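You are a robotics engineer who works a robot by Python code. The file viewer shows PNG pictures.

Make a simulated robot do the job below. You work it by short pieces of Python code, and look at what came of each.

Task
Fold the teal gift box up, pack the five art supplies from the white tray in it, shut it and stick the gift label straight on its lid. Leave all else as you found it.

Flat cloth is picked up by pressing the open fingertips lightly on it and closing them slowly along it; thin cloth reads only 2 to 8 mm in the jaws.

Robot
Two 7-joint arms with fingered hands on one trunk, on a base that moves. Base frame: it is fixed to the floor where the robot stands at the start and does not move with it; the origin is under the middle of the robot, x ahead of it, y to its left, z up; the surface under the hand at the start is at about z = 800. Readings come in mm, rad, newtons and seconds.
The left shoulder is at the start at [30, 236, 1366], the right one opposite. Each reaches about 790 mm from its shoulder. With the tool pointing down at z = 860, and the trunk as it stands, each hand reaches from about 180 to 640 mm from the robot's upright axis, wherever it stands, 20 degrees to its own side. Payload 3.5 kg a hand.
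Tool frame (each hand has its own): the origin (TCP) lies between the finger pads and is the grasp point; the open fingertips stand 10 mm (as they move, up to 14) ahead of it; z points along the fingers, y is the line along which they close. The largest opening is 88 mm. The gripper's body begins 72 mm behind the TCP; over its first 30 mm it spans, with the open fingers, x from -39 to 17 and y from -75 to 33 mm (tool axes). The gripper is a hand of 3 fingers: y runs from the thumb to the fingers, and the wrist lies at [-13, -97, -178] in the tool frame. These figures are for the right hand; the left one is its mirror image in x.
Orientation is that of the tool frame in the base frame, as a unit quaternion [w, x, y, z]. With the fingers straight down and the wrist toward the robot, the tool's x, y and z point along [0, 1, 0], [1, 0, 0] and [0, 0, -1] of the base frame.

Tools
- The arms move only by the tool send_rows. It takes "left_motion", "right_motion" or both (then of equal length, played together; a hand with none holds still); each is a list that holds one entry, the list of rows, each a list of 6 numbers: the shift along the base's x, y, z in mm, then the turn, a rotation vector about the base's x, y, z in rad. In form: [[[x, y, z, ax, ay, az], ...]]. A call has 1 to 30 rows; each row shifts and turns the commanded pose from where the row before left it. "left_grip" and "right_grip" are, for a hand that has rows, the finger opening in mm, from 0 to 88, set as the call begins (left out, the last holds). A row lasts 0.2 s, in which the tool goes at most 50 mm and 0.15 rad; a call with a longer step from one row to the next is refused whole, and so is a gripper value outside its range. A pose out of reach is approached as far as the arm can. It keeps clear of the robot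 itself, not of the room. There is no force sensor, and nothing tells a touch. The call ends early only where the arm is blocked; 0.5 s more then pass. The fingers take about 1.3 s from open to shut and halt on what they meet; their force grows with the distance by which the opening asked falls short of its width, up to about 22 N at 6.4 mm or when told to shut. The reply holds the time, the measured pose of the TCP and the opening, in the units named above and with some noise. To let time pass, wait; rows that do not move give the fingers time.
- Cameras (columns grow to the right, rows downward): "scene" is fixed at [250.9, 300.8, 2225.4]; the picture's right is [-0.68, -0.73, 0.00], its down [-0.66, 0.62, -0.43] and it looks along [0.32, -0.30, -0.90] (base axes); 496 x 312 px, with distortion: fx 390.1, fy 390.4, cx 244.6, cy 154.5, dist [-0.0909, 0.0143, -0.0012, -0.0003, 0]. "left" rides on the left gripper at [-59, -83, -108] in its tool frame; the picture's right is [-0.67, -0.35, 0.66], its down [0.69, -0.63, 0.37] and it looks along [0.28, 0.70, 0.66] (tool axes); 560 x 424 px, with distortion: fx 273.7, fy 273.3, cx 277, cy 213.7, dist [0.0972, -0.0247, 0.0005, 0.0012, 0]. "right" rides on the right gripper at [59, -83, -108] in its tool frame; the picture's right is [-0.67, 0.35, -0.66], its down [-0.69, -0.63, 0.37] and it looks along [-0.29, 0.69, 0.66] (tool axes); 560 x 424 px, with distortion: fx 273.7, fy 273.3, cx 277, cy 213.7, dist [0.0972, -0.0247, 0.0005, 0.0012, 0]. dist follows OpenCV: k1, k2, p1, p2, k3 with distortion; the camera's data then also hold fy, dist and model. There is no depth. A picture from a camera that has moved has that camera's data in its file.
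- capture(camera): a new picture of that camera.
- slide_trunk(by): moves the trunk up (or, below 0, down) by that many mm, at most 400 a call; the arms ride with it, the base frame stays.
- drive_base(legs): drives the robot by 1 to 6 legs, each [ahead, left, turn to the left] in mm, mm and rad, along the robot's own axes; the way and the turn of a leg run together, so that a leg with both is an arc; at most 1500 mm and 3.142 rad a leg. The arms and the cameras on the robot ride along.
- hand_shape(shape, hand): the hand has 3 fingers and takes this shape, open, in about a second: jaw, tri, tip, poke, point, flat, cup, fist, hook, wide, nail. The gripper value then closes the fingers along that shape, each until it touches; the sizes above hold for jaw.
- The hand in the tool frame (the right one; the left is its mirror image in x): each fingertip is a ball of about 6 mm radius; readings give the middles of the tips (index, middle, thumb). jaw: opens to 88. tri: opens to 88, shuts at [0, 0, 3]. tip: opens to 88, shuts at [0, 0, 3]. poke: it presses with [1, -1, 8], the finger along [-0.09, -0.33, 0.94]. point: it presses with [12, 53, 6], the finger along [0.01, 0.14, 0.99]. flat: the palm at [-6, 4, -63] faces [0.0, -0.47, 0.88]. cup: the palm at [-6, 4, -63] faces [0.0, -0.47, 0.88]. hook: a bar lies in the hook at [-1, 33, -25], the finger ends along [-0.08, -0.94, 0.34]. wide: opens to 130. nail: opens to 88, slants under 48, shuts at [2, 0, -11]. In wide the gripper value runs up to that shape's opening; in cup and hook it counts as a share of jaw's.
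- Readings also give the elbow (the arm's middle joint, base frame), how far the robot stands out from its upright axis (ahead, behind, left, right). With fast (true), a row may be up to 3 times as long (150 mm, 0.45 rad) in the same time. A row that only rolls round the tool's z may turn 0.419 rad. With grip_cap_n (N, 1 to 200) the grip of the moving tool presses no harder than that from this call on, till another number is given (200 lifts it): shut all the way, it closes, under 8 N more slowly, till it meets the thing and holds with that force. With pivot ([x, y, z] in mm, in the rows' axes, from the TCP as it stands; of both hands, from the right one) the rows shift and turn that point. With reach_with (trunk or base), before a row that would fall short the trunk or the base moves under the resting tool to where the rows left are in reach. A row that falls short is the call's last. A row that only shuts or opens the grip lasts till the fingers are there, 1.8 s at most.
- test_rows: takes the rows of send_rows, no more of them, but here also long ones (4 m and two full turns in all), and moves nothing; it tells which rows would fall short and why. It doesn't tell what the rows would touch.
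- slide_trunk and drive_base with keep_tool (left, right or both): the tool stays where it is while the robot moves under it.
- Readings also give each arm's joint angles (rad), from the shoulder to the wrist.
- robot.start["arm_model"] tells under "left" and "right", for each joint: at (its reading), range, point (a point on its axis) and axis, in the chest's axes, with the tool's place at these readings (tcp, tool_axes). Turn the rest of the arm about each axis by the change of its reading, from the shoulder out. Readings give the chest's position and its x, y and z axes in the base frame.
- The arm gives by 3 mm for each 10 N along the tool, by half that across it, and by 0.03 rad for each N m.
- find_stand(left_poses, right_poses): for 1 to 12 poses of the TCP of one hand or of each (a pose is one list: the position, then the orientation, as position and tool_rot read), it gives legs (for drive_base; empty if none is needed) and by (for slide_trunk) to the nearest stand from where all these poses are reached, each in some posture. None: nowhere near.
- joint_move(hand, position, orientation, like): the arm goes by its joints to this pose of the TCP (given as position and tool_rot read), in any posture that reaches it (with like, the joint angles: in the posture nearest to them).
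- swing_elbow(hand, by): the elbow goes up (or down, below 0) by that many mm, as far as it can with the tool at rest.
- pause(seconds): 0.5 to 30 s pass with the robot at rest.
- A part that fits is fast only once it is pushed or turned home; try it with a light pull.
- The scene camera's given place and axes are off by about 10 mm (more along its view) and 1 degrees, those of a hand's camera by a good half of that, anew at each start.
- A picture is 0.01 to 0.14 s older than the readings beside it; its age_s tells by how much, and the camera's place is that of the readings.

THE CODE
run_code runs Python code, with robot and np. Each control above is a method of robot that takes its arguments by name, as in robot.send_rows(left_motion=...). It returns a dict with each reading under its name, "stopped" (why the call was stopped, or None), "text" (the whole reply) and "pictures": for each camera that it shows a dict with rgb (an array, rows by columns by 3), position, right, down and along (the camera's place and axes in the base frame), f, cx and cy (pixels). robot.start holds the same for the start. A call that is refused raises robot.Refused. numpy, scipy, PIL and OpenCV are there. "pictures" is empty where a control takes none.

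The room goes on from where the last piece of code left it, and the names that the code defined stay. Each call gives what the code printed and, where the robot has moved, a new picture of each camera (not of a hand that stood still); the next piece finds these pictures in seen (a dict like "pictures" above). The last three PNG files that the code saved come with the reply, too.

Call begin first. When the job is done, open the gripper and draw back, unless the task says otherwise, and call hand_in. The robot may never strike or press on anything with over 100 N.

Request:
begin()

```text
The code runs in /workdir/runs/start0.
t: 0.0
left_position: [544.4, -69.2, 1097.9]
left_tool_rot: [-0.002, 0.706, 0.708, -0.001]
left_gripper_width: 87.6
left_shape: jaw
left_fingertips: [[-5.5, 49.1, 1.8], [9.0, 50.1, 3.0], [-0.4, -50.0, 0.6]]
left_joint angles: [1.269, 0.187, -1.114, 1.215, 1.1, -1.663, 1.745]
left_elbow: [318.4, 200.2, 1273.2]
right_position: [398.1, -423.2, 990.9]
right_tool_rot: [-0.001, 0.707, 0.707, -0.001]
right_gripper_width: 87.7
right_shape: jaw
right_fingertips: [[4.9, 49.2, 1.8], [-9.0, 49.6, 2.4], [0.7, -49.8, 1.2]]
right_joint angles: [-0.044, 0.527, 0.258, 1.883, 1.049, -1.522, 0.374]
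right_elbow: [25.7, -396.8, 1097.0]
trunk travel left (down, up): [-425.0, 29.0]
robot x, y, heading: [2.5, 3.9, 0.001]
stands out: [608.0, 230.0, 301.0, 491.0]
chest position: [-25.9, -1.4, 1351.4]
chest axes: [[1.0, 0.0, -0.0048], [0.0, 1.0, 0.0015], [0.0048, -0.0015, 1.0]]
at 0 s; pictures: scene, right, left
```

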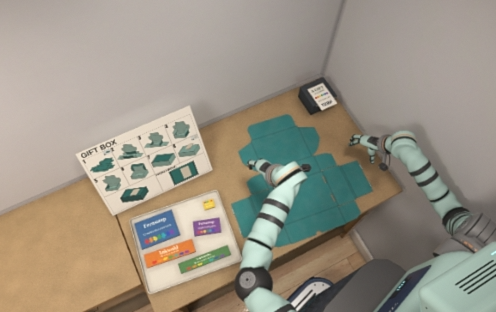

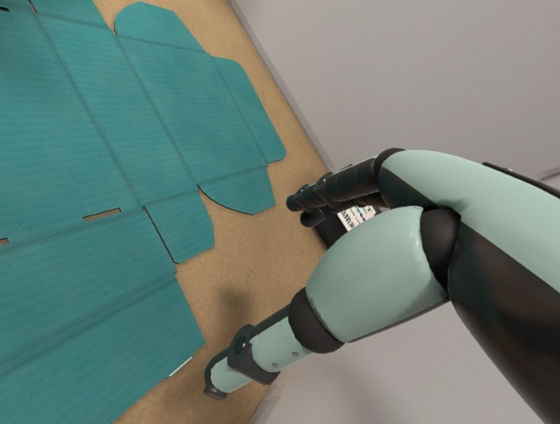

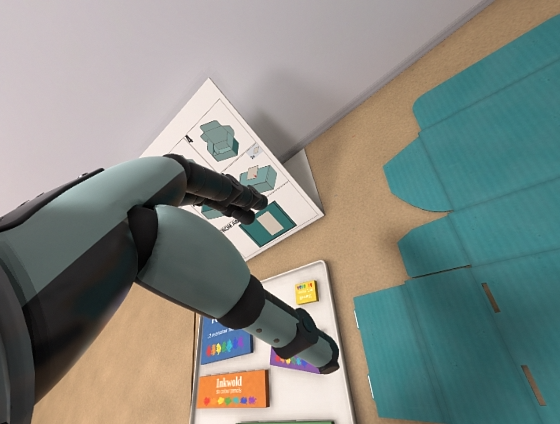

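```python
import cv2, numpy as np, json
from PIL import Image
print(robot.start.keys())
for k,v in robot.start['pictures'].items():
    print(k,{a:(b if a!='rgb' else b.shape) for a,b in v.items()})
print(robot.start['arm_model'])
def save(img,name,s=1,crop=None):
    if crop is not None:
        x0,y0,x1,y1=crop; img=img[y0:y1,x0:x1]
    img=cv2.resize(np.ascontiguousarray(img),None,fx=s,fy=s,interpolation=cv2.INTER_CUBIC)
    Image.fromarray(img).save(name)
save(robot.start['pictures']['scene']['rgb'],'a.png',4,(60,50,420,312))
save(robot.start['pictures']['scene']['rgb'],'b.png',8,(70,95,220,225))
```

```text
dict_keys(['stopped', 'text', 't', 'left_position', 'left_tool_rot', 'left_gripper_width', 'left_shape', 'left_fingertips', 'left_joint angles', 'left_elbow', 'right_position', 'right_tool_rot', 'right_gripper_width', 'right_shape', 'right_fingertips', 'right_joint angles', 'right_elbow', 'trunk travel left (down, up)', 'robot x, y, heading', 'stands out', 'chest position', 'chest axes', 'pictures', 'arm_model'])
scene {'position': array([ 250.9,  300.8, 2225.4]), 'right': array([-0.6842, -0.7293,  0.    ]), 'down': array([-0.657 ,  0.6164, -0.434 ]), 'along': array([ 0.3166, -0.297 , -0.9009]), 'f': 390.1, 'cx': 244.6, 'cy': 154.5, 'fy': 390.4, 'dist': array([-0.0909,  0.0143, -0.0012, -0.0003,  0.    ]), 'model': 'radial', 'age_s': 0.102, 'rgb': (312, 496, 3)}
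right {'position': array([ 314.9, -365. , 1099.2]), 'right': array([ 0.3493, -0.6707,  0.6543]), 'down': array([-0.6305, -0.6848, -0.3655]), 'along': array([ 0.6931, -0.2849, -0.6621]), 'f': 273.7, 'cx': 277.0, 'cy': 213.7, 'fy': 273.3, 'dist': array([ 0.0972, -0.0247,  0.0005,  0.0012,  0.    ]), 'model': 'radial', 'age_s': 0.08, 'rgb': (424, 560, 3)}
left {'position': array([ 461.9, -129.1, 1206.1]), 'right': array([-0.3496, -0.6696, -0.6553]), 'down': array([-0.6316,  0.6851, -0.3631]), 'along': array([ 0.692 ,  0.287 , -0.6624]), 'f': 273.7, 'cx': 277.0, 'cy': 213.7, 'fy': 273.3, 'dist': array([ 0.0972, -0.0247,  0.0005,  0.0012,  0.    ]), 'model': 'radial', 'age_s': 0.09, 'rgb': (424, 560, 3)}
{'left': {'at': [1.26885, 0.18623, -1.11335, 1.21527, 1.09956, -1.664, 1.74533], 'range': [[-1.15192, 2.96706], [-0.40143, 2.56563], [-2.56563, 2.56563], [0.03491, 2.51327], [-2.86234, 2.86234], [-2.86234, 2.86234], [-3.00197, 3.00197]], 'point': [[37.5, 175.0, 0.9], [56.5, 238.3, 14.2], [142.3, 236.4, -14.1], [343.3, 203.3, -75.4], [401.8, 127.5, -81.1], [472.2, -53.4, -71.3], [505.5, -53.5, -115.1]], 'axis': [[0.0005, -0.9558, -0.2941], [0.2957, -0.2808, 0.9131], [-0.9492, 0.0217, 0.3141], [-0.313, -0.1719, -0.9341], [-0.362, 0.9308, -0.05], [-0.9816, 0.1491, -0.1194], [-0.6062, 0.0008, 0.7953]], 'slides': [False, False, False, False, False, False, False], 'tcp': [570.0, -66.3, -248.6], 'tool_axes': [[-0.001, 1.0, -0.0017], [1.0, 0.001, 0.0055], [0.0055, -0.0017, -1.0]]}, 'right': {'at': [-0.04328, 0.52761, 0.25831, 1.88304, 1.04859, -1.52193, 0.37402], 'range': [[-1.15192, 2.96706], [-0.40143, 2.56563], [-2.56563, 2.56563], [0.03491, 2.51327], [-2.86234, 2.86234], [-2.86234, 2.86234], [-3.00197, 3.00197]], 'point': [[37.5, -171.0, 1.4], [36.7, -238.4, 1.6], [33.0, -283.9,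 -76.3], [52.4, -397.0, -255.5], [145.3, -419.1, -246.3], [326.9, -432.0, -178.0], [360.2, -432.1, -221.7]], 'axis': [[-0.0005, -0.9549, 0.297], [-0.9991, 0.0128, 0.0395], [-0.0406, -0.5045, -0.8624], [-0.2467, -0.8314, 0.498], [0.9339, -0.0667, 0.3513], [0.5548, -0.8065, -0.2043], [0.6062, -0.0016, -0.7953]], 'slides': [False, False, False, False, False, False, False], 'tcp': [424.7, -419.7, -355.3], 'tool_axes': [[0.0, 1.0, -0.002], [1.0, 0.0, 0.0055], [0.0055, -0.002, -1.0]]}}
at 0 s; pictures: a.png, b.png
```

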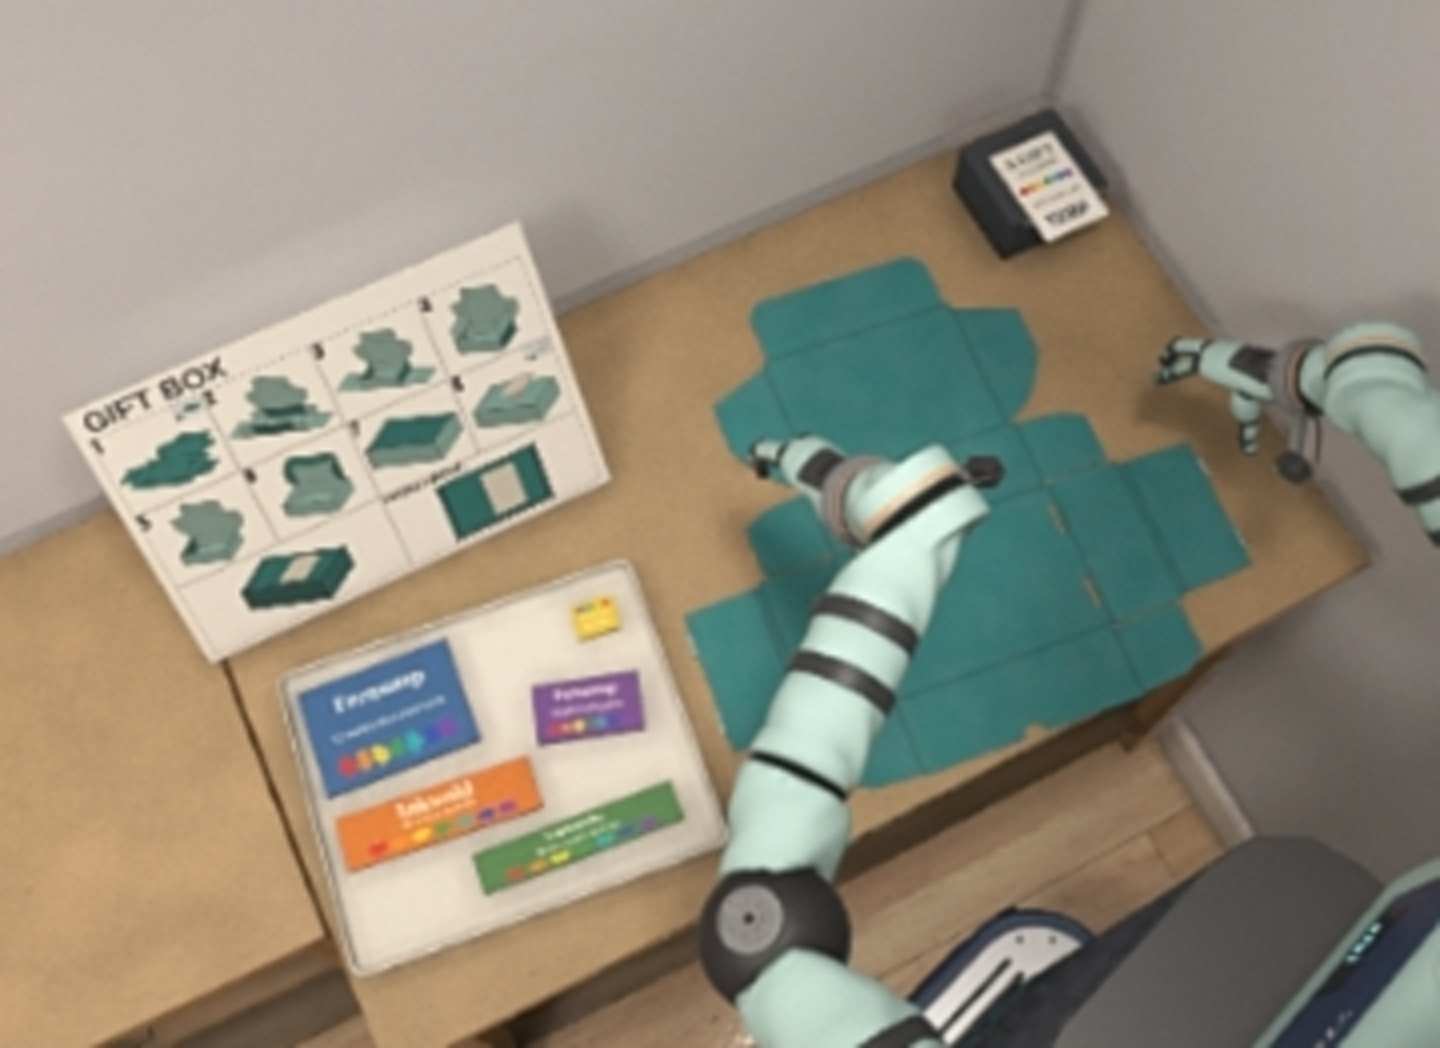

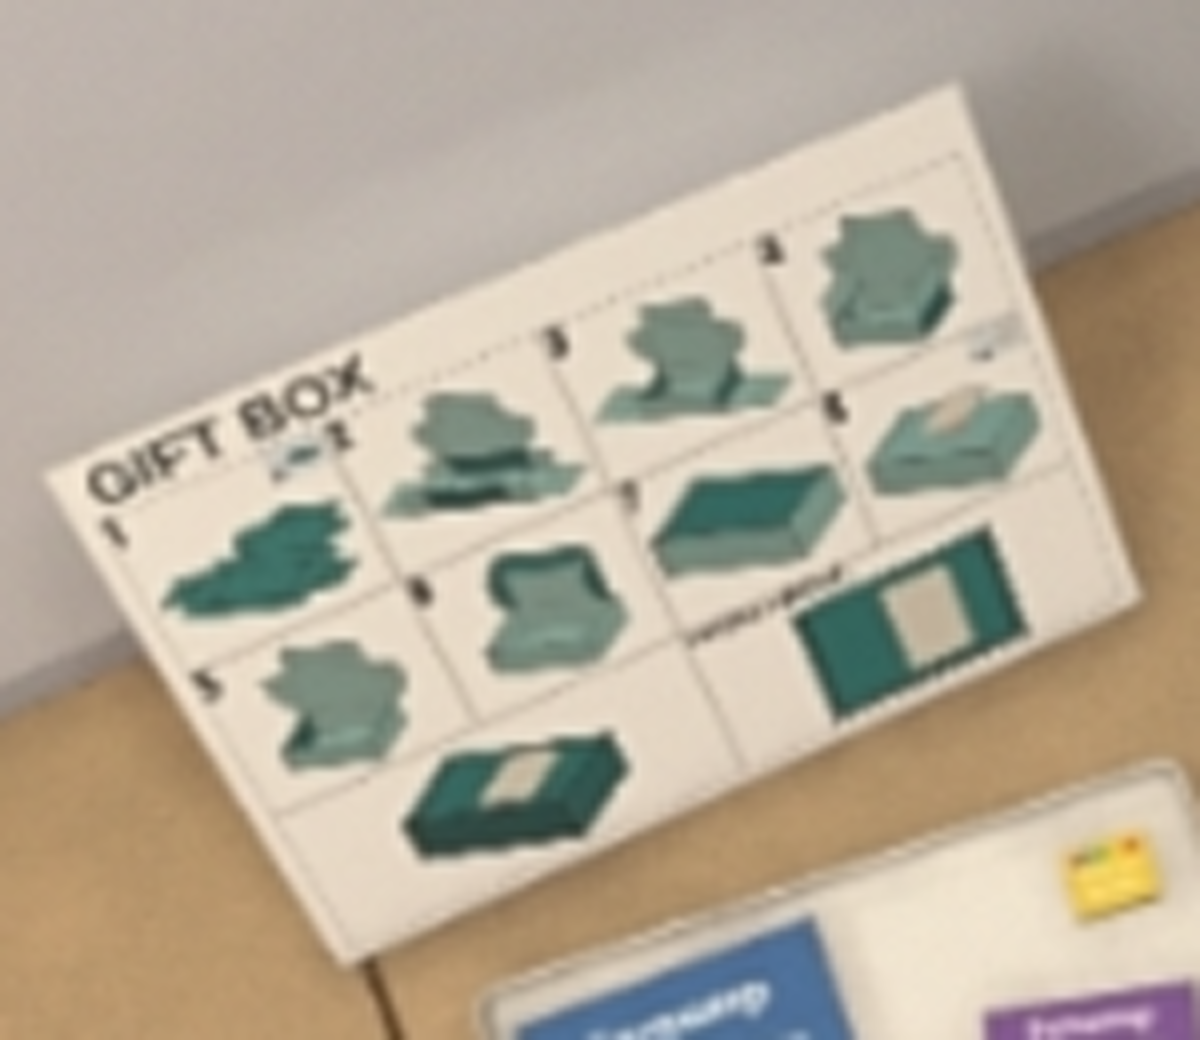

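```python
from scipy.spatial.transform import Rotation as Rot, Slerp
np.set_printoptions(precision=2,suppress=True,linewidth=160)
def camR(c):
    R=np.array([c['right'],c['down'],c['along']],float)
    U,S,Vt=np.linalg.svd(R); return U@Vt
def camK(c): return np.array([[c['f'],0,c['cx']],[0,c['fy'],c['cy']],[0,0,1.]])
def proj(c,P):
    P=np.asarray(P,float); sh=P.shape[:-1]; P=P.reshape(-1,3)
    Q=(P-np.array(c['position']))@camR(c).T
    z=np.where(Q[:,2]>1e-6,Q[:,2],np.nan)
    x=Q[:,0]/z;y=Q[:,1]/z
    k1,k2,p1,p2,k3=c['dist']; r2=x*x+y*y
    r2=np.where(r2>2.6,np.nan,r2)
    d=1+k1*r2+k2*r2*r2+k3*r2**3
    xd=x*d+2*p1*x*y+p2*(r2+2*x*x); yd=y*d+p1*(r2+2*y*y)+2*p2*x*y
    return np.stack([c['f']*xd+c['cx'],c['fy']*yd+c['cy']],-1).reshape(*sh,2)
def ray(c,uv):
    uv=np.asarray(uv,float).reshape(-1,1,2)
    n=cv2.undistortPointsIter(uv,camK(c),np.array(c['dist'],float),None,None,(cv2.TERM_CRITERIA_COUNT|cv2.TERM_CRITERIA_EPS,50,1e-9)).reshape(-1,2)
    d=np.c_[n,np.ones(len(n))]@camR(c)
    return d/np.linalg.norm(d,axis=1,keepdims=True)
def onz(c,uv,z=800):
    d=ray(c,uv); o=np.array(c['position'])
    return (o+d*((z-o[2])/d[:,2])[:,None]).squeeze()
def tri(obs):
    A=np.zeros((3,3));b=np.zeros(3);L=[]
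    for c,uv in obs:
        d=ray(c,uv)[0];o=np.array(c['position']);M=np.eye(3)-np.outer(d,d);A+=M;b+=M@o;L.append((M,o))
    p=np.linalg.solve(A,b)
    return p,[round(float(np.linalg.norm(M@(p-o))),1) for M,o in L]
def ortho(c,xr,yr,z=800,s=1.5,grid=50,name=None):
    # picture: up = +x, left = +y
    xs=np.arange(xr[1],xr[0],-1/s); ys=np.arange(yr[1],yr[0],-1/s)
    X,Y=np.meshgrid(xs,ys,indexing='ij')
    uv=proj(c,np.stack([X,Y,np.full_like(X,z)],-1)); uv=np.nan_to_num(uv,nan=-10).astype(np.float32)
    im=cv2.remap(c['rgb'],uv[...,0],uv[...,1],cv2.INTER_CUBIC)
    if grid:
        ov=im.copy()
        for x in range(int(np.ceil(xr[0]/grid))*grid,int(xr[1])+1,grid):
            r=int(round((xr[1]-x)*s)); cv2.line(ov,(0,r),(im.shape[1],r),(255,255,0),1)
        for y in range(int(np.ceil(yr[0]/grid))*grid,int(yr[1])+1,grid):
            q=int(round((yr[1]-y)*s)); cv2.line(ov,(q,0),(q,im.shape[0]),(255,255,0),1)
        im=cv2.addWeighted(im,0.75,ov,0.25,0)
        for x in range(int(np.ceil(xr[0]/grid))*grid,int(xr[1])+1,grid):
            r=int(round((xr[1]-x)*s)); cv2.putText(im,str(x),(2,r-2),0,0.4,(255,0,0),1,cv2.LINE_AA)
        for y in range(int(np.ceil(yr[0]/grid))*grid,int(yr[1])+1,grid):
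            q=int(round((yr[1]-y)*s)); cv2.putText(im,str(y),(q+2,12),0,0.4,(255,0,0),1,cv2.LINE_AA)
    if name: Image.fromarray(im).save(name)
    return im
P0=robot.start['pictures']
ortho(P0['scene'],(100,1000),(-700,700),800,1,50,'a.png')
ortho(P0['right'],(200,900),(-600,100),800,1.5,50,'b.png')
ortho(P0['left'],(200,900),(-300,500),800,1.5,50,'c.png')
```

```text
at 0 s; pictures: a.png, b.png, c.png
```

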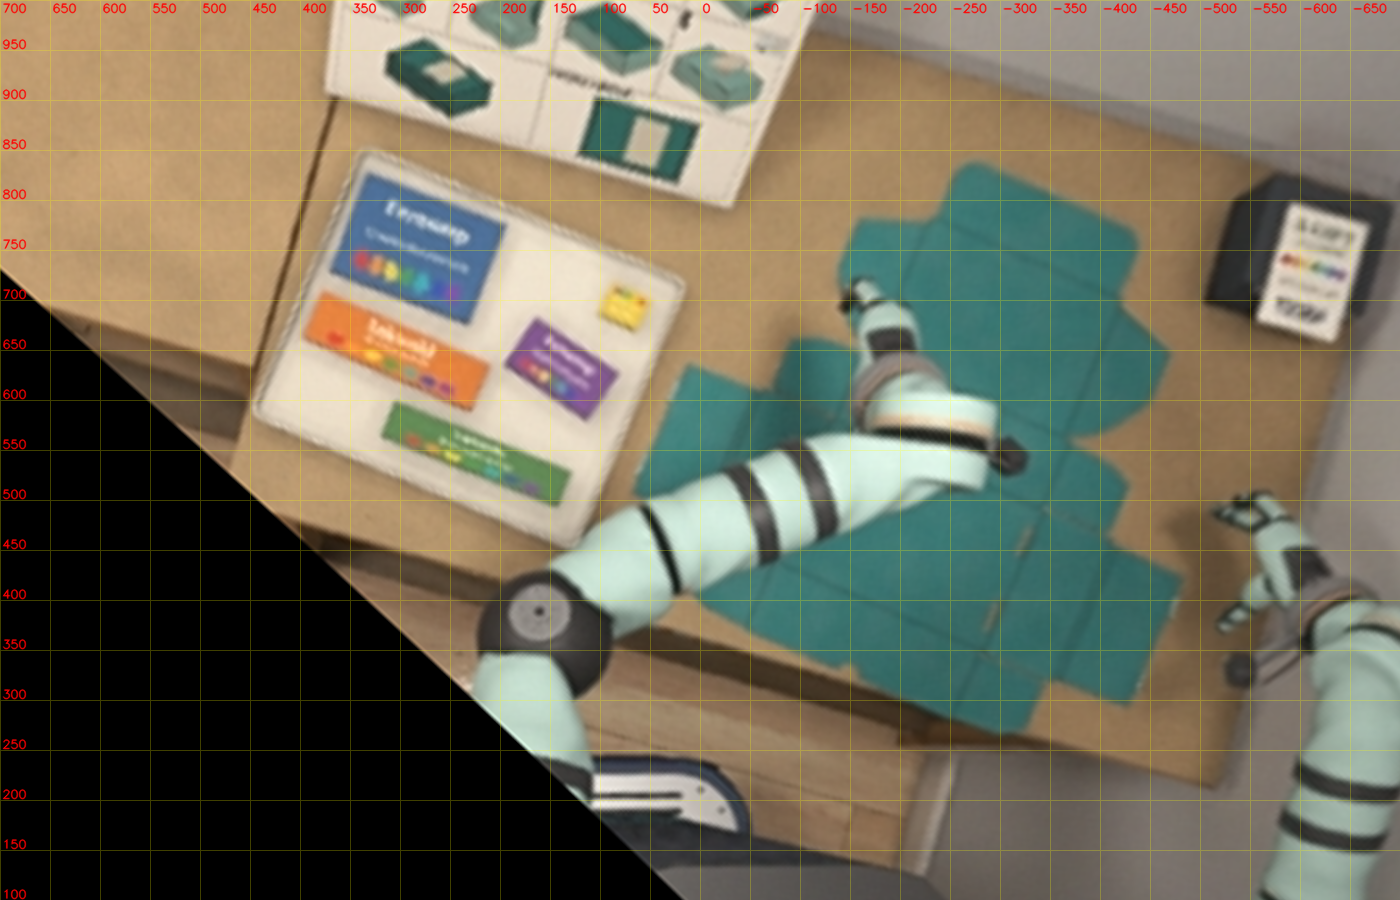

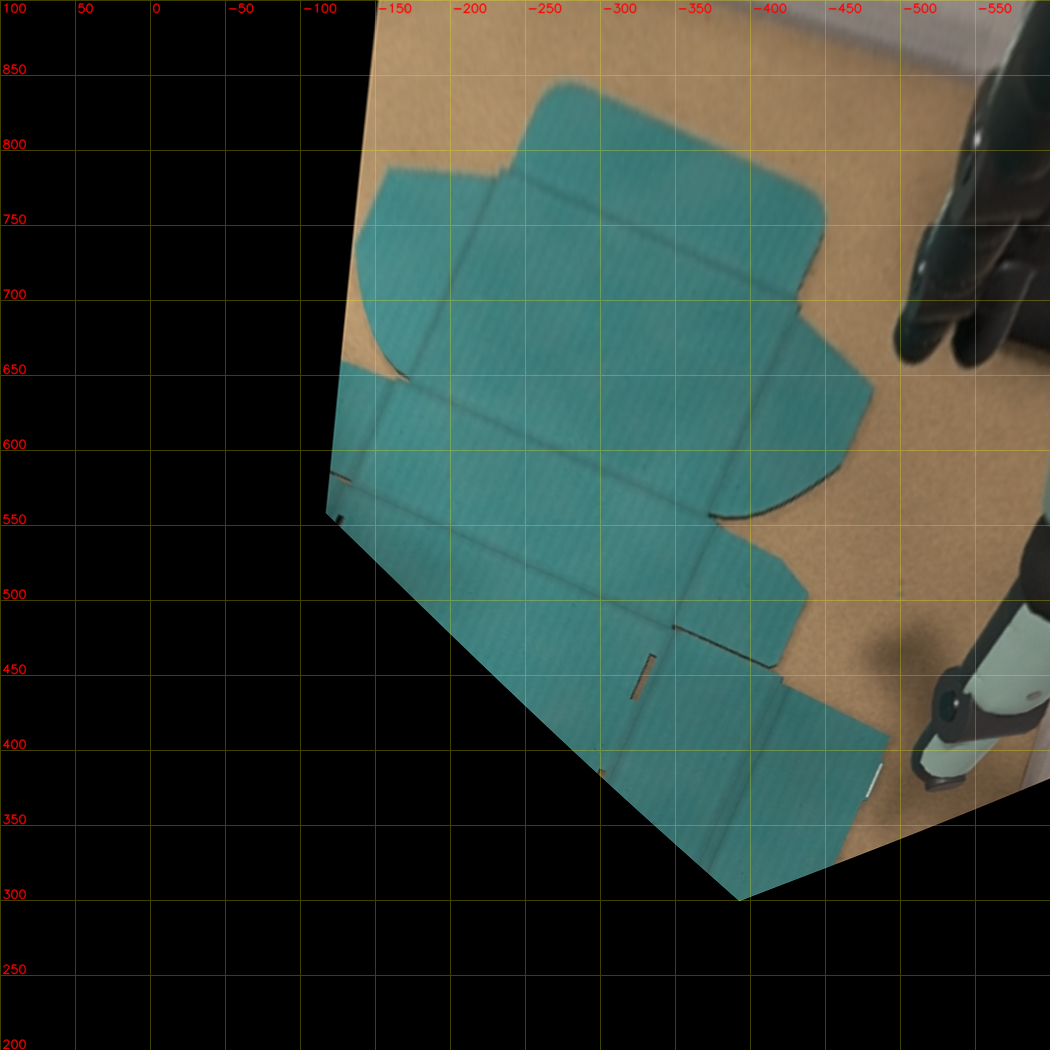

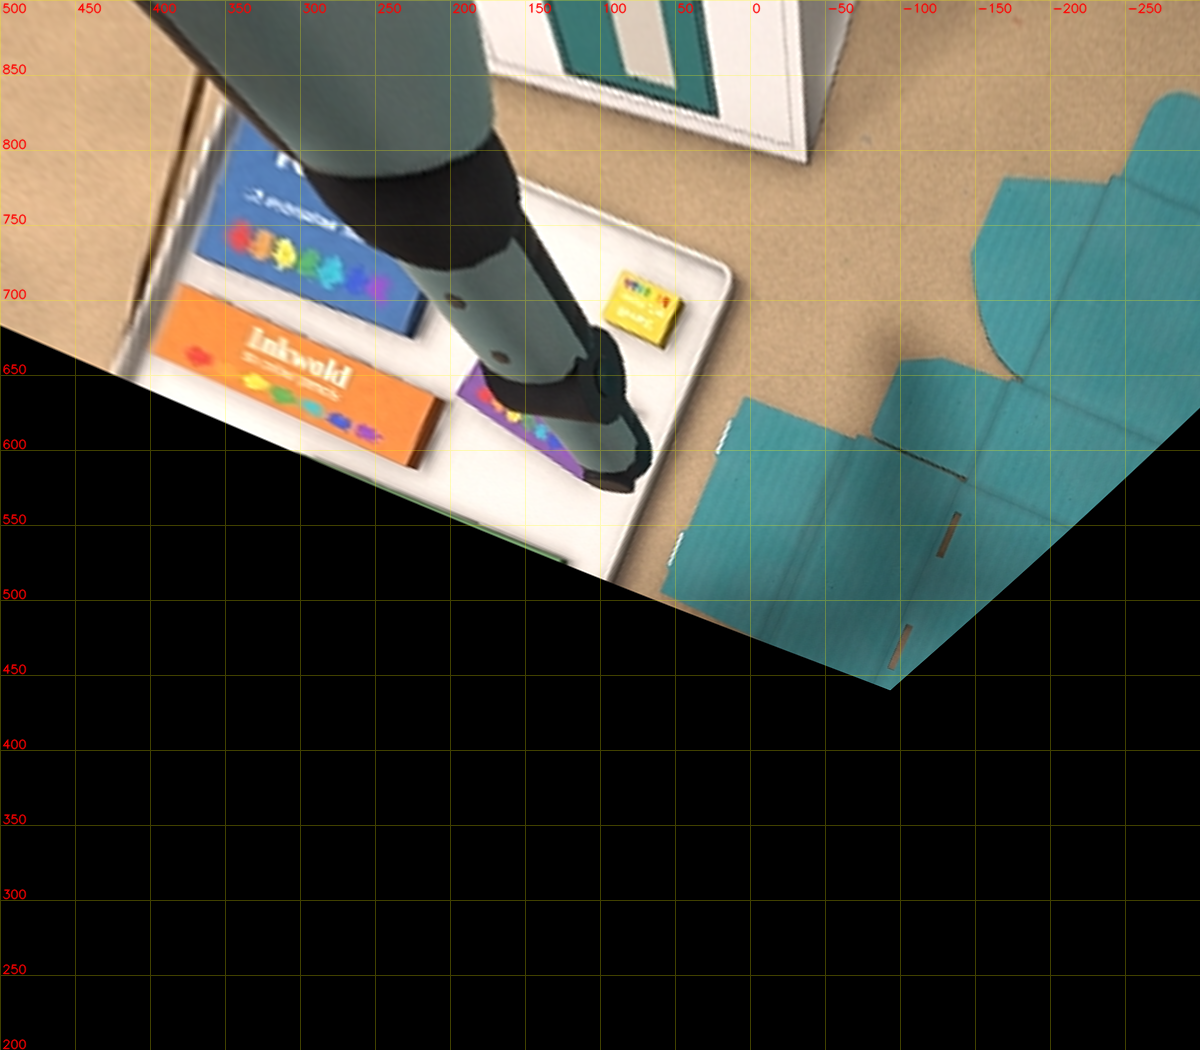

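```python
def q2R(q): return Rot.from_quat([q[1],q[2],q[3],q[0]]).as_matrix()
def R2q(R):
    q=Rot.from_matrix(R).as_quat(); return [float(q[3]),float(q[0]),float(q[1]),float(q[2])]
def Rx(a): return Rot.from_euler('x',a,degrees=True).as_matrix()
def Ry(a): return Rot.from_euler('y',a,degrees=True).as_matrix()
def Rz(a): return Rot.from_euler('z',a,degrees=True).as_matrix()
RD=np.array([[0,1,0],[1,0,0],[0,0,-1.]])
last=dict(robot.start)
CMD={}
def meas(h): return np.array(last[h+'_position'],float),q2R(last[h+'_tool_rot'])
def sync(hs=('left','right')):
    for h in hs: CMD[h]=meas(h)
sync()
def upd(r):
    for k,v in r.items():
        if k!='pictures': last[k]=v
    return r
def mkrows(paths,v=40,w=0.12):
    # paths: {hand:[(p,R),...]} equal lengths
    hs=list(paths); rows={h:[] for h in hs}; cur={h:CMD[h] for h in hs}
    for i in range(len(paths[hs[0]])):
        n=1
        for h in hs:
            p,R=paths[h][i]
            n=max(n,int(np.ceil(np.linalg.norm(p-cur[h][0])/v-1e-6)),int(np.ceil(Rot.from_matrix(R@cur[h][1].T).magnitude()/w-1e-6)))
        for h in hs:
            p,R=paths[h][i]; rv=Rot.from_matrix(R@cur[h][1].T).as_rotvec()
            rows[h]+=[[float(x) for x in np.r_[(p-cur[h][0])/n,rv/n]]]*n
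            cur[h]=(np.array(p,float),R)
    return rows
def applyrows(h,rows):
    p,R=CMD[h]
    for r in rows:
        p=p+np.array(r[:3]); R=Rot.from_rotvec(r[3:]).as_matrix()@R
    CMD[h]=(p,R)
def status(hs=('left','right')):
    for h in hs:
        p,R=meas(h); e=p-CMD[h][0]; er=Rot.from_matrix(R@CMD[h][1].T).as_rotvec()
        print(h,'pos',p,'err',e,'rerr(deg)',np.degrees(er),'w',last[h+'_gripper_width'],'q',np.array(last[h+'_joint angles']))
def go(left=None,right=None,v=40,w=0.12,lg=None,rg=None,quiet=False,**kw):
    paths={}
    for h,x in (('left',left),('right',right)):
        if x is None: continue
        if isinstance(x,tuple): x=[x]
        paths[h]=[(np.array(p,float),R) for p,R in x]
    rows=mkrows(paths,v,w); hs=list(rows); N=len(rows[hs[0]])
    for i in range(0,N,30):
        a={h+'_motion':[rows[h][i:i+30]] for h in hs}
        if lg is not None and 'left' in hs: a['left_grip']=lg
        if rg is not None and 'right' in hs: a['right_grip']=rg
        r=upd(robot.send_rows(**a,**kw))
        for h in hs: applyrows(h,rows[h][i:i+30])
        if r['stopped']:
            print('STOPPED',r['stopped']); print(r['text'][:600]); status(hs); sync(hs); return False
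    if not quiet: status(hs)
    return True
def test(left=None,right=None):
    paths={}
    for h,x in (('left',left),('right',right)):
        if x is None: continue
        if isinstance(x,tuple): x=[x]
        paths[h]=[(np.array(p,float),R) for p,R in x]
    rows=mkrows(paths,4000,3.1)
    r=robot.test_rows(**{h+'_motion':[rows[h]] for h in rows})
    return r
def cap(c):
    r=robot.capture(camera=c); upd(r); return r['pictures'][c]
Rl=Rz(-45)@Ry(-20)@RD
r=test(left=(np.array([640,160,1000.]),Rl)); print(r['text'])
```

```text
every row is in reach
left fingertips at the last pose, as now bent (base frame): [[668.0, 124.0, 1017.0], [679.0, 133.0, 1016.0], [606.0, 194.0, 983.0]]
at 0 s; pictures: scene
```

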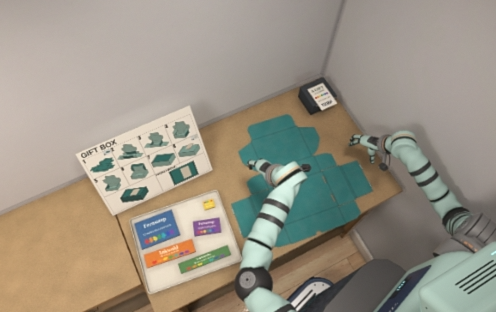

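```python
Rl=Rz(-10)@Ry(-35)@RD
r=test(left=(np.array([680,210,1030.]),Rl)); print(r['text'])
go(left=([680,210,1030.],Rl))
c=cap('left'); save(c['rgb'],'a.png',2.5)
```

```text
every row is in reach
left fingertips at the last pose, as now bent (base frame): [[718.0, 199.0, 1058.0], [722.0, 212.0, 1058.0], [639.0, 218.0, 1002.0]]
left pos [ 679.9  211.2 1029. ] err [-0.1  1.2 -1. ] rerr(deg) [-0.19 -0.03 -0.19] w 87.5 q [ 0.85  0.66 -1.03  1.09 -0.2  -0.39  1.64]
at 2 s; pictures: scene, left, a.png
```

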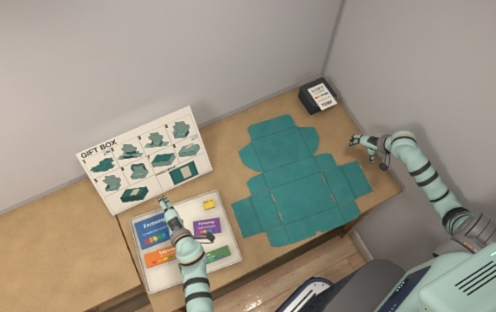

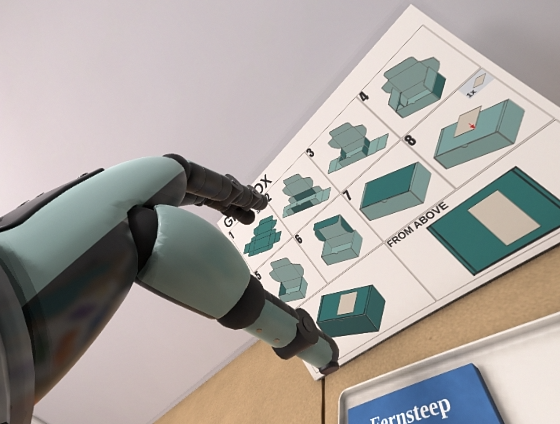

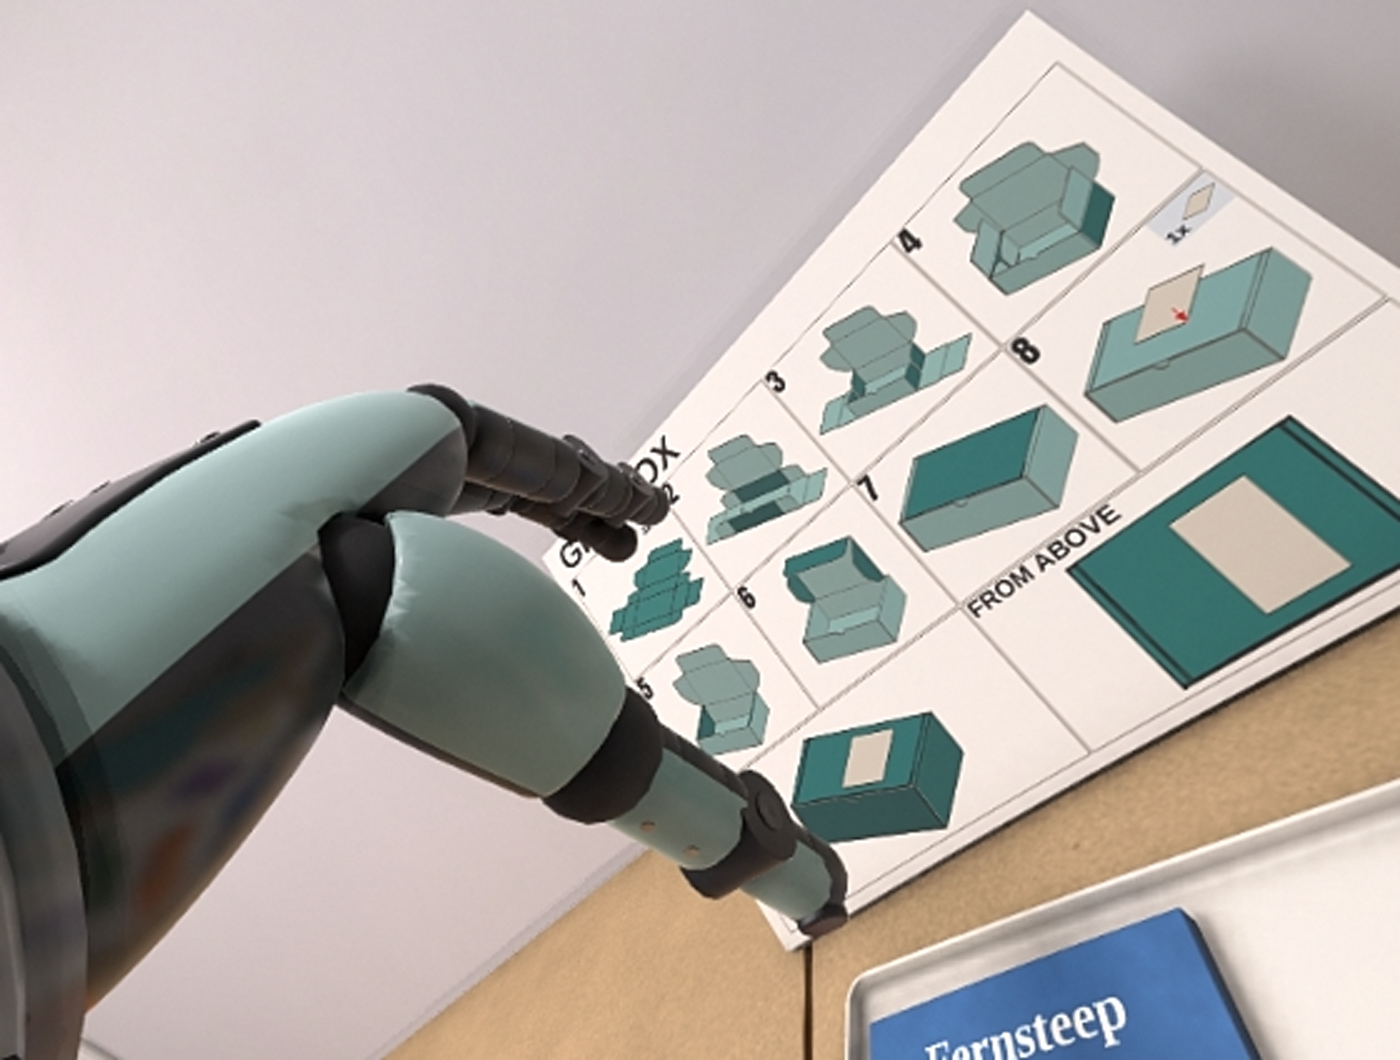

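```python
card0=c; scene0=cap('scene')
Rl=Rz(-10)@Ry(-35)@RD
r=test(left=(np.array([770,370,1060.]),Rl)); print(r['text'])
if 'every row' in r['text']:
    go(left=([770,370,1060.],Rl))
c=cap('left'); save(c['rgb'],'a.png',4,(250,0,560,330))
card1=c
ortho(scene0,(200,900),(-650,100),800,1.5,50,'b.png')
```

```text
left hand would fall short: row 1 (row 1: the arm is stretched; short by 65.0 mm and 0.0 rad; the last pose is in reach with the trunk moved by -100.0 mm; with reach_with the robot looks for a place from which the rows are in reach)
left fingertips at the last pose, as now bent (base frame): [[809.0, 359.0, 1088.0], [812.0, 372.0, 1088.0], [729.0, 378.0, 1032.0]]
at 2 s; pictures: scene, a.png, b.png
```

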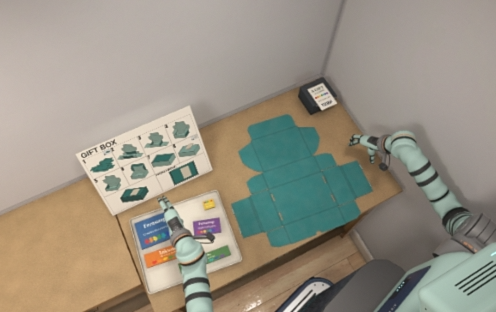

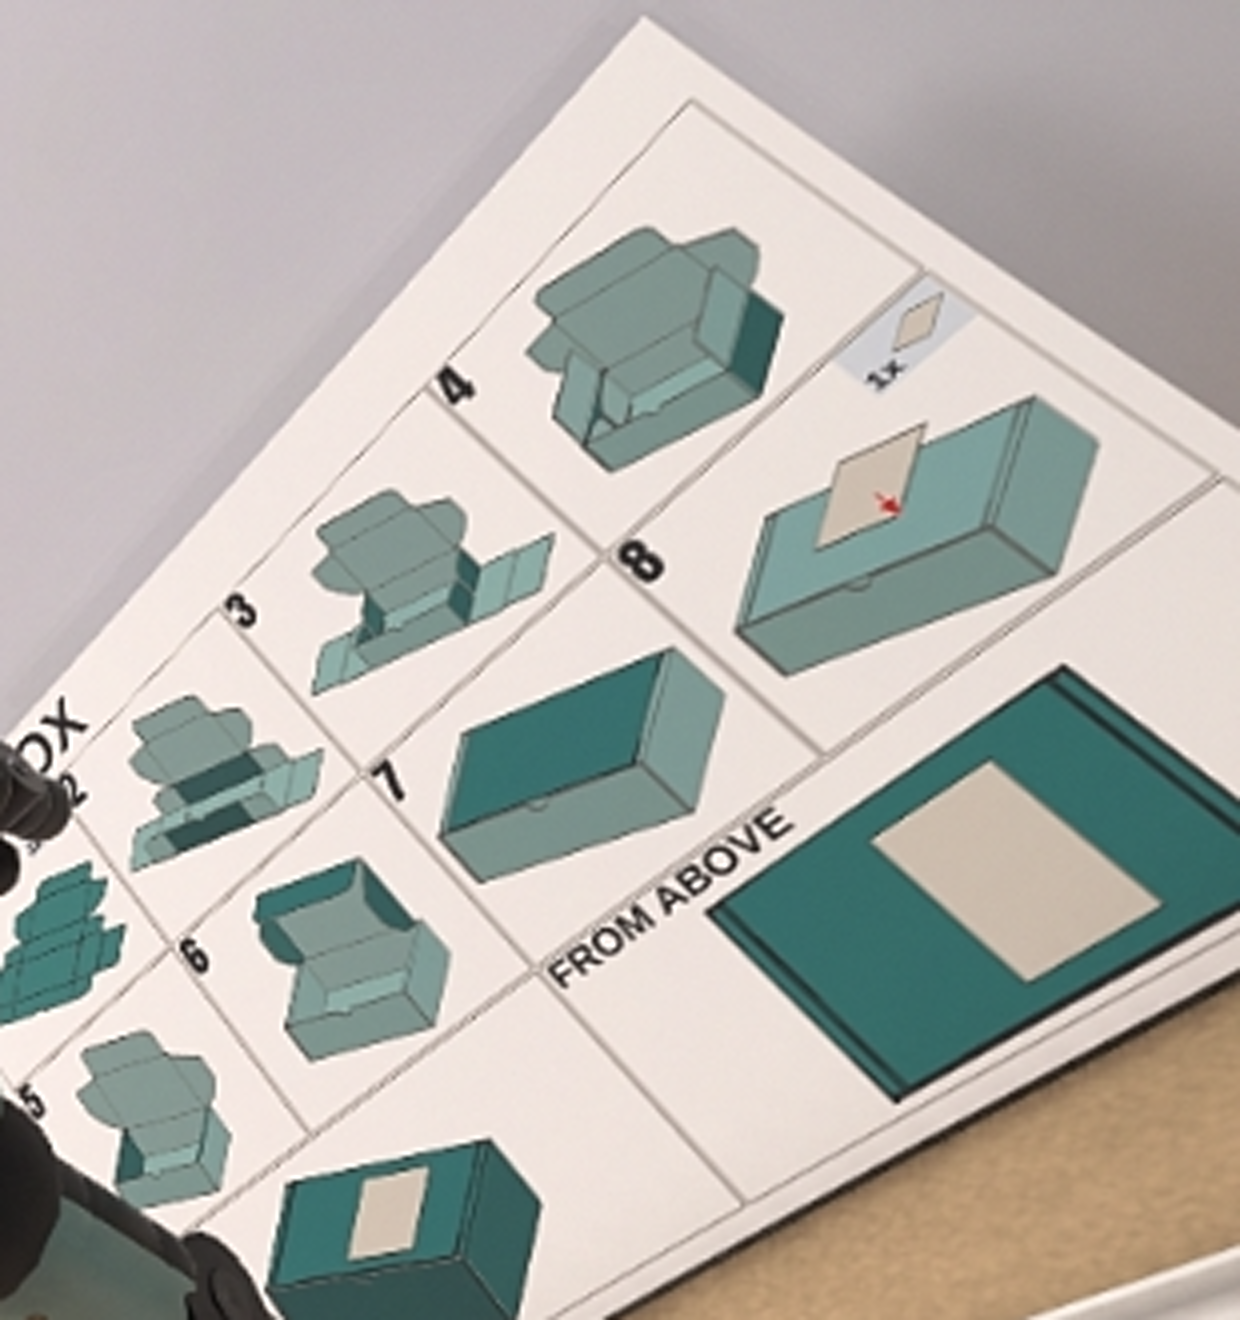

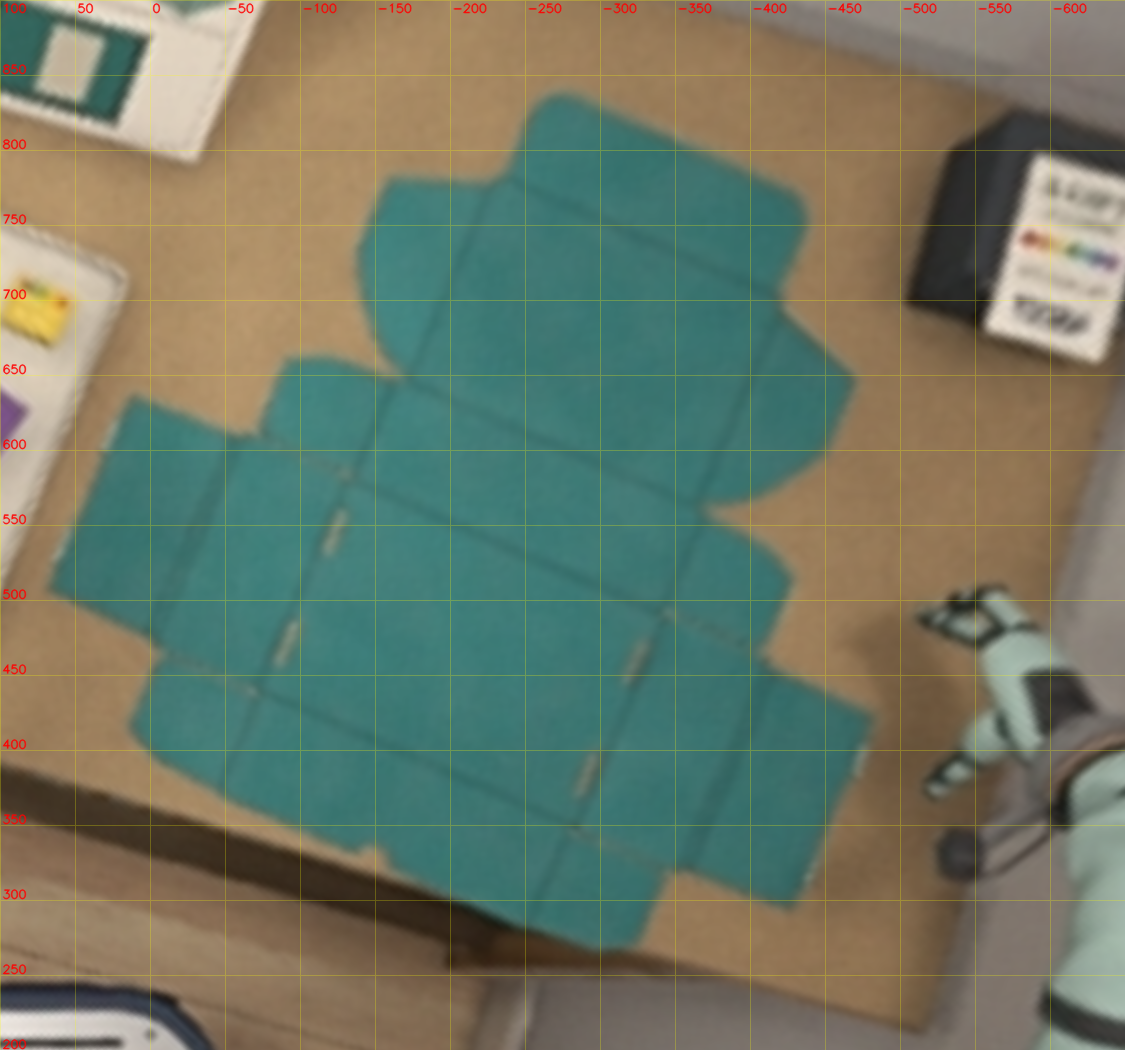

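```python
VIEWS=[P0['left'],P0['right']]
def lookR(h,target_dir,roll=0):
    pass
Rl=Rz(-10)@Ry(10)@RD
go(left=([600,300,1010.],Rl))
c=cap('left'); VIEWS.append(c); save(c['rgb'],'a.png',2)
Rl=Rz(-30)@Ry(10)@RD
go(left=([480,50,1010.],Rl))
c=cap('left'); VIEWS.append(c); save(c['rgb'],'b.png',2)
```

```text
left pos [ 599.8  301.9 1011.3] err [-0.2  1.9  1.3] rerr(deg) [-0.11 -0.38 -0.18] w 87.6 q [ 1.43  0.84 -2.01  1.04  2.06 -0.55  0.39]
left pos [ 479.1   52.4 1011.4] err [-0.9  2.4  1.4] rerr(deg) [ 0.18  0.04 -0.14] w 87.6 q [ 1.67  0.56 -2.1   1.59  1.29 -0.58  1.36]
at 7 s; pictures: scene, left, a.png, b.png
```

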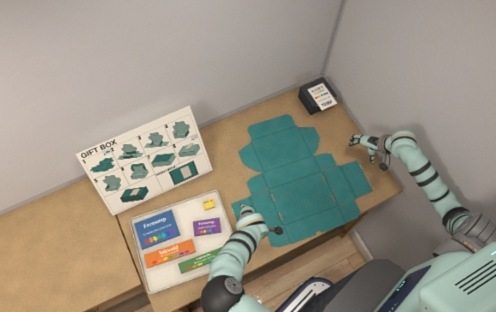

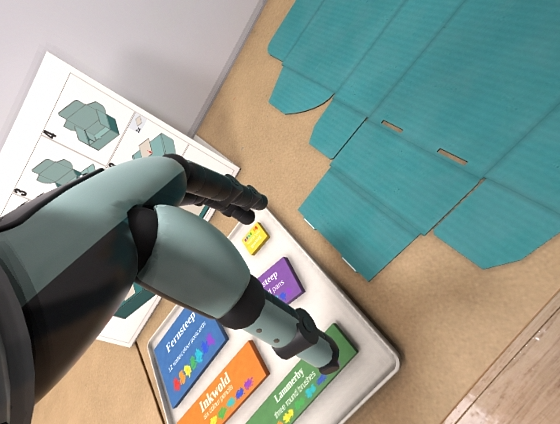

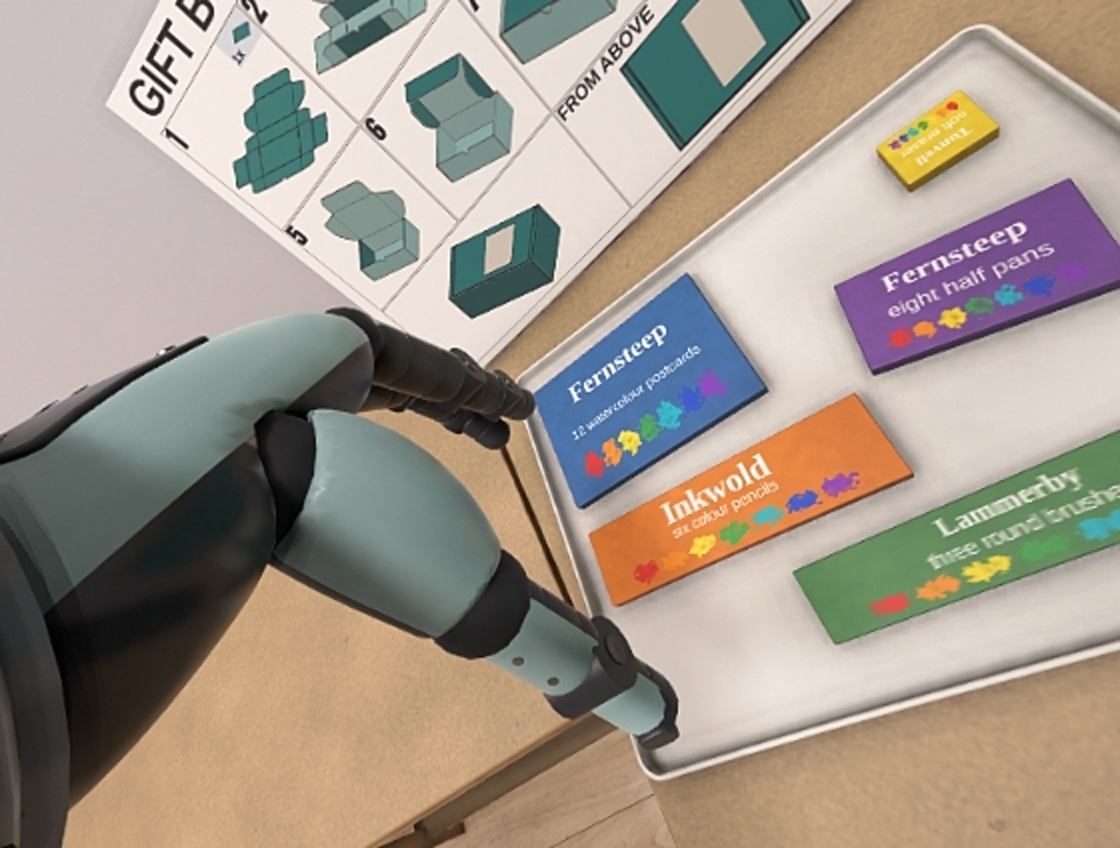

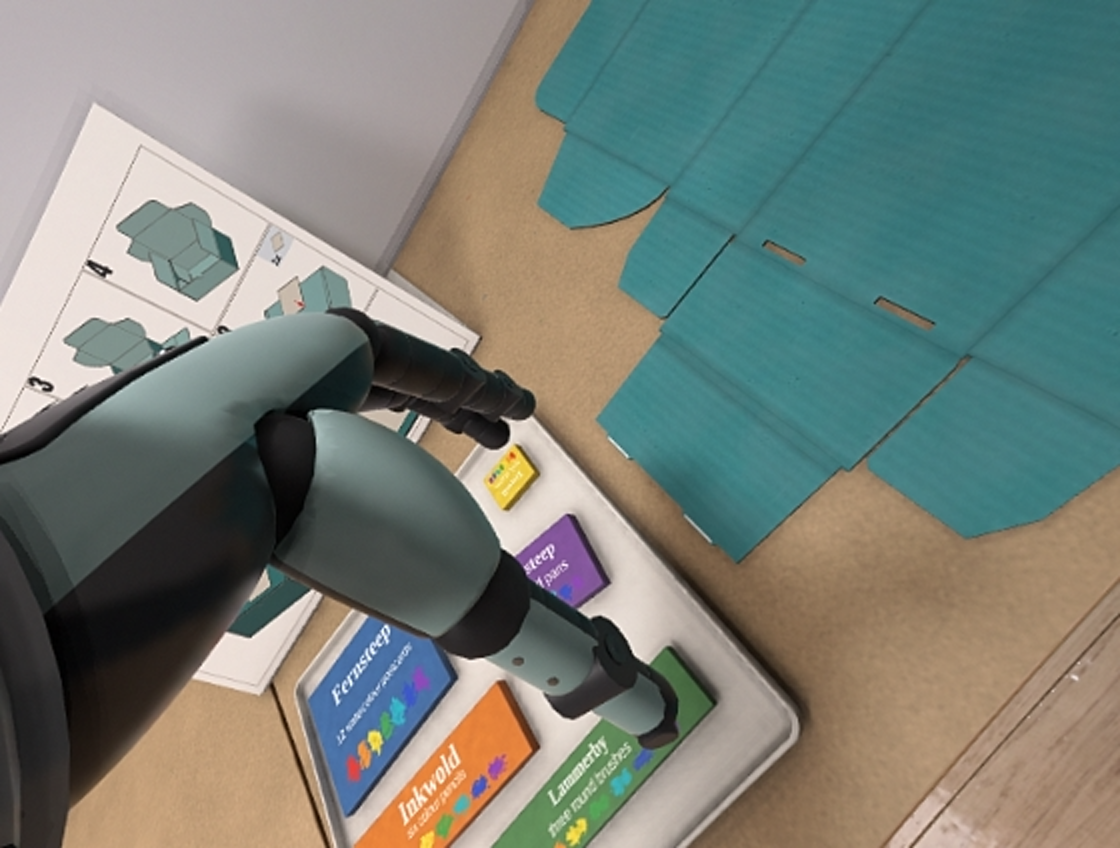

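```python
s=scene0
save(s['rgb'],'a.png',5,(280,40,496,280))
def T2(p,a=-15.5):
    c,sn=np.cos(np.radians(a)),np.sin(np.radians(a)); p=np.asarray(p); return np.array([p[0]*c+p[1]*sn,-p[0]*sn+p[1]*c])
for nm,uv,z in [('table FR',(402.5,190.5),800),('table FL',(155,311),800),('skirt floor',(352,238),0),('skirt floor2',(366,260),0),('skirt top',(355,231),80)]:
    p=onz(s,uv,z); print(nm,p,T2(p))
AM=robot.start['arm_model']
def fk(h,q,chest=None):
    m=AM[h]; R=np.eye(3); t=np.zeros(3); pts=[]; axs=[]
    for i in range(7):
        p=np.array(m['point'][i]); a=np.array(m['axis'][i]); a=a/np.linalg.norm(a)
        pts.append(R@p+t); axs.append(R@a)
        Ri=Rot.from_rotvec(a*(q[i]-m['at'][i])).as_matrix()
        t=t+R@(p-Ri@p); R=R@Ri
    tcp=R@np.array(m['tcp'])+t; Rt=R@np.array(m['tool_axes']).T
    cp,cR=chest if chest is not None else (np.array(last['chest position']),np.array(last['chest axes']).T)
    return cR@tcp+cp,cR@Rt,np.array(pts)@cR.T+cp,np.array(axs)@cR.T
for h in ('left','right'):
    p,R,pts,ax=fk(h,last[h+'_joint angles']); print(h,p,last[h+'_position'],pts,last[h+'_elbow'])
```

```text
table FR [ 210.46 -515.32  800.  ] [ 340.52 -440.33]
table FL [525.64 467.8  800.  ] [381.5  591.26]
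skirt floor [ 214.25 -519.38    0.  ] [ 345.25 -443.23]
skirt floor2 [  75.1  -480.68    0.  ] [ 200.82 -443.13]
skirt top [ 229.86 -532.82   80.  ] [ 363.89 -452.01]
left [ 476.15   54.68 1013.3 ] [479.1, 52.4, 1011.4] [[   9.6   174.4  1351.73]
 [  29.49  235.33 1372.63]
 [ 116.4   254.83 1387.87]
 [ 326.97  281.18 1402.83]
 [ 377.76  226.53 1342.55]
 [ 426.25   97.88 1205.16]
 [ 447.91   85.34 1156.16]] [326.7, 281.3, 1403.2]
right [ 395.13 -420.56  993.17] [397.1, -422.3, 990.2] [[   9.61 -171.6  1351.81]
 [   8.83 -239.   1351.93]
 [   4.87 -284.67 1274.15]
 [  23.66 -398.15 1095.12]
 [ 116.61 -420.26 1103.84]
 [ 298.59 -433.08 1171.14]
 [ 331.58 -433.12 1127.21]] [27.0, -397.2, 1095.9]
at 7 s; pictures: a.png
```

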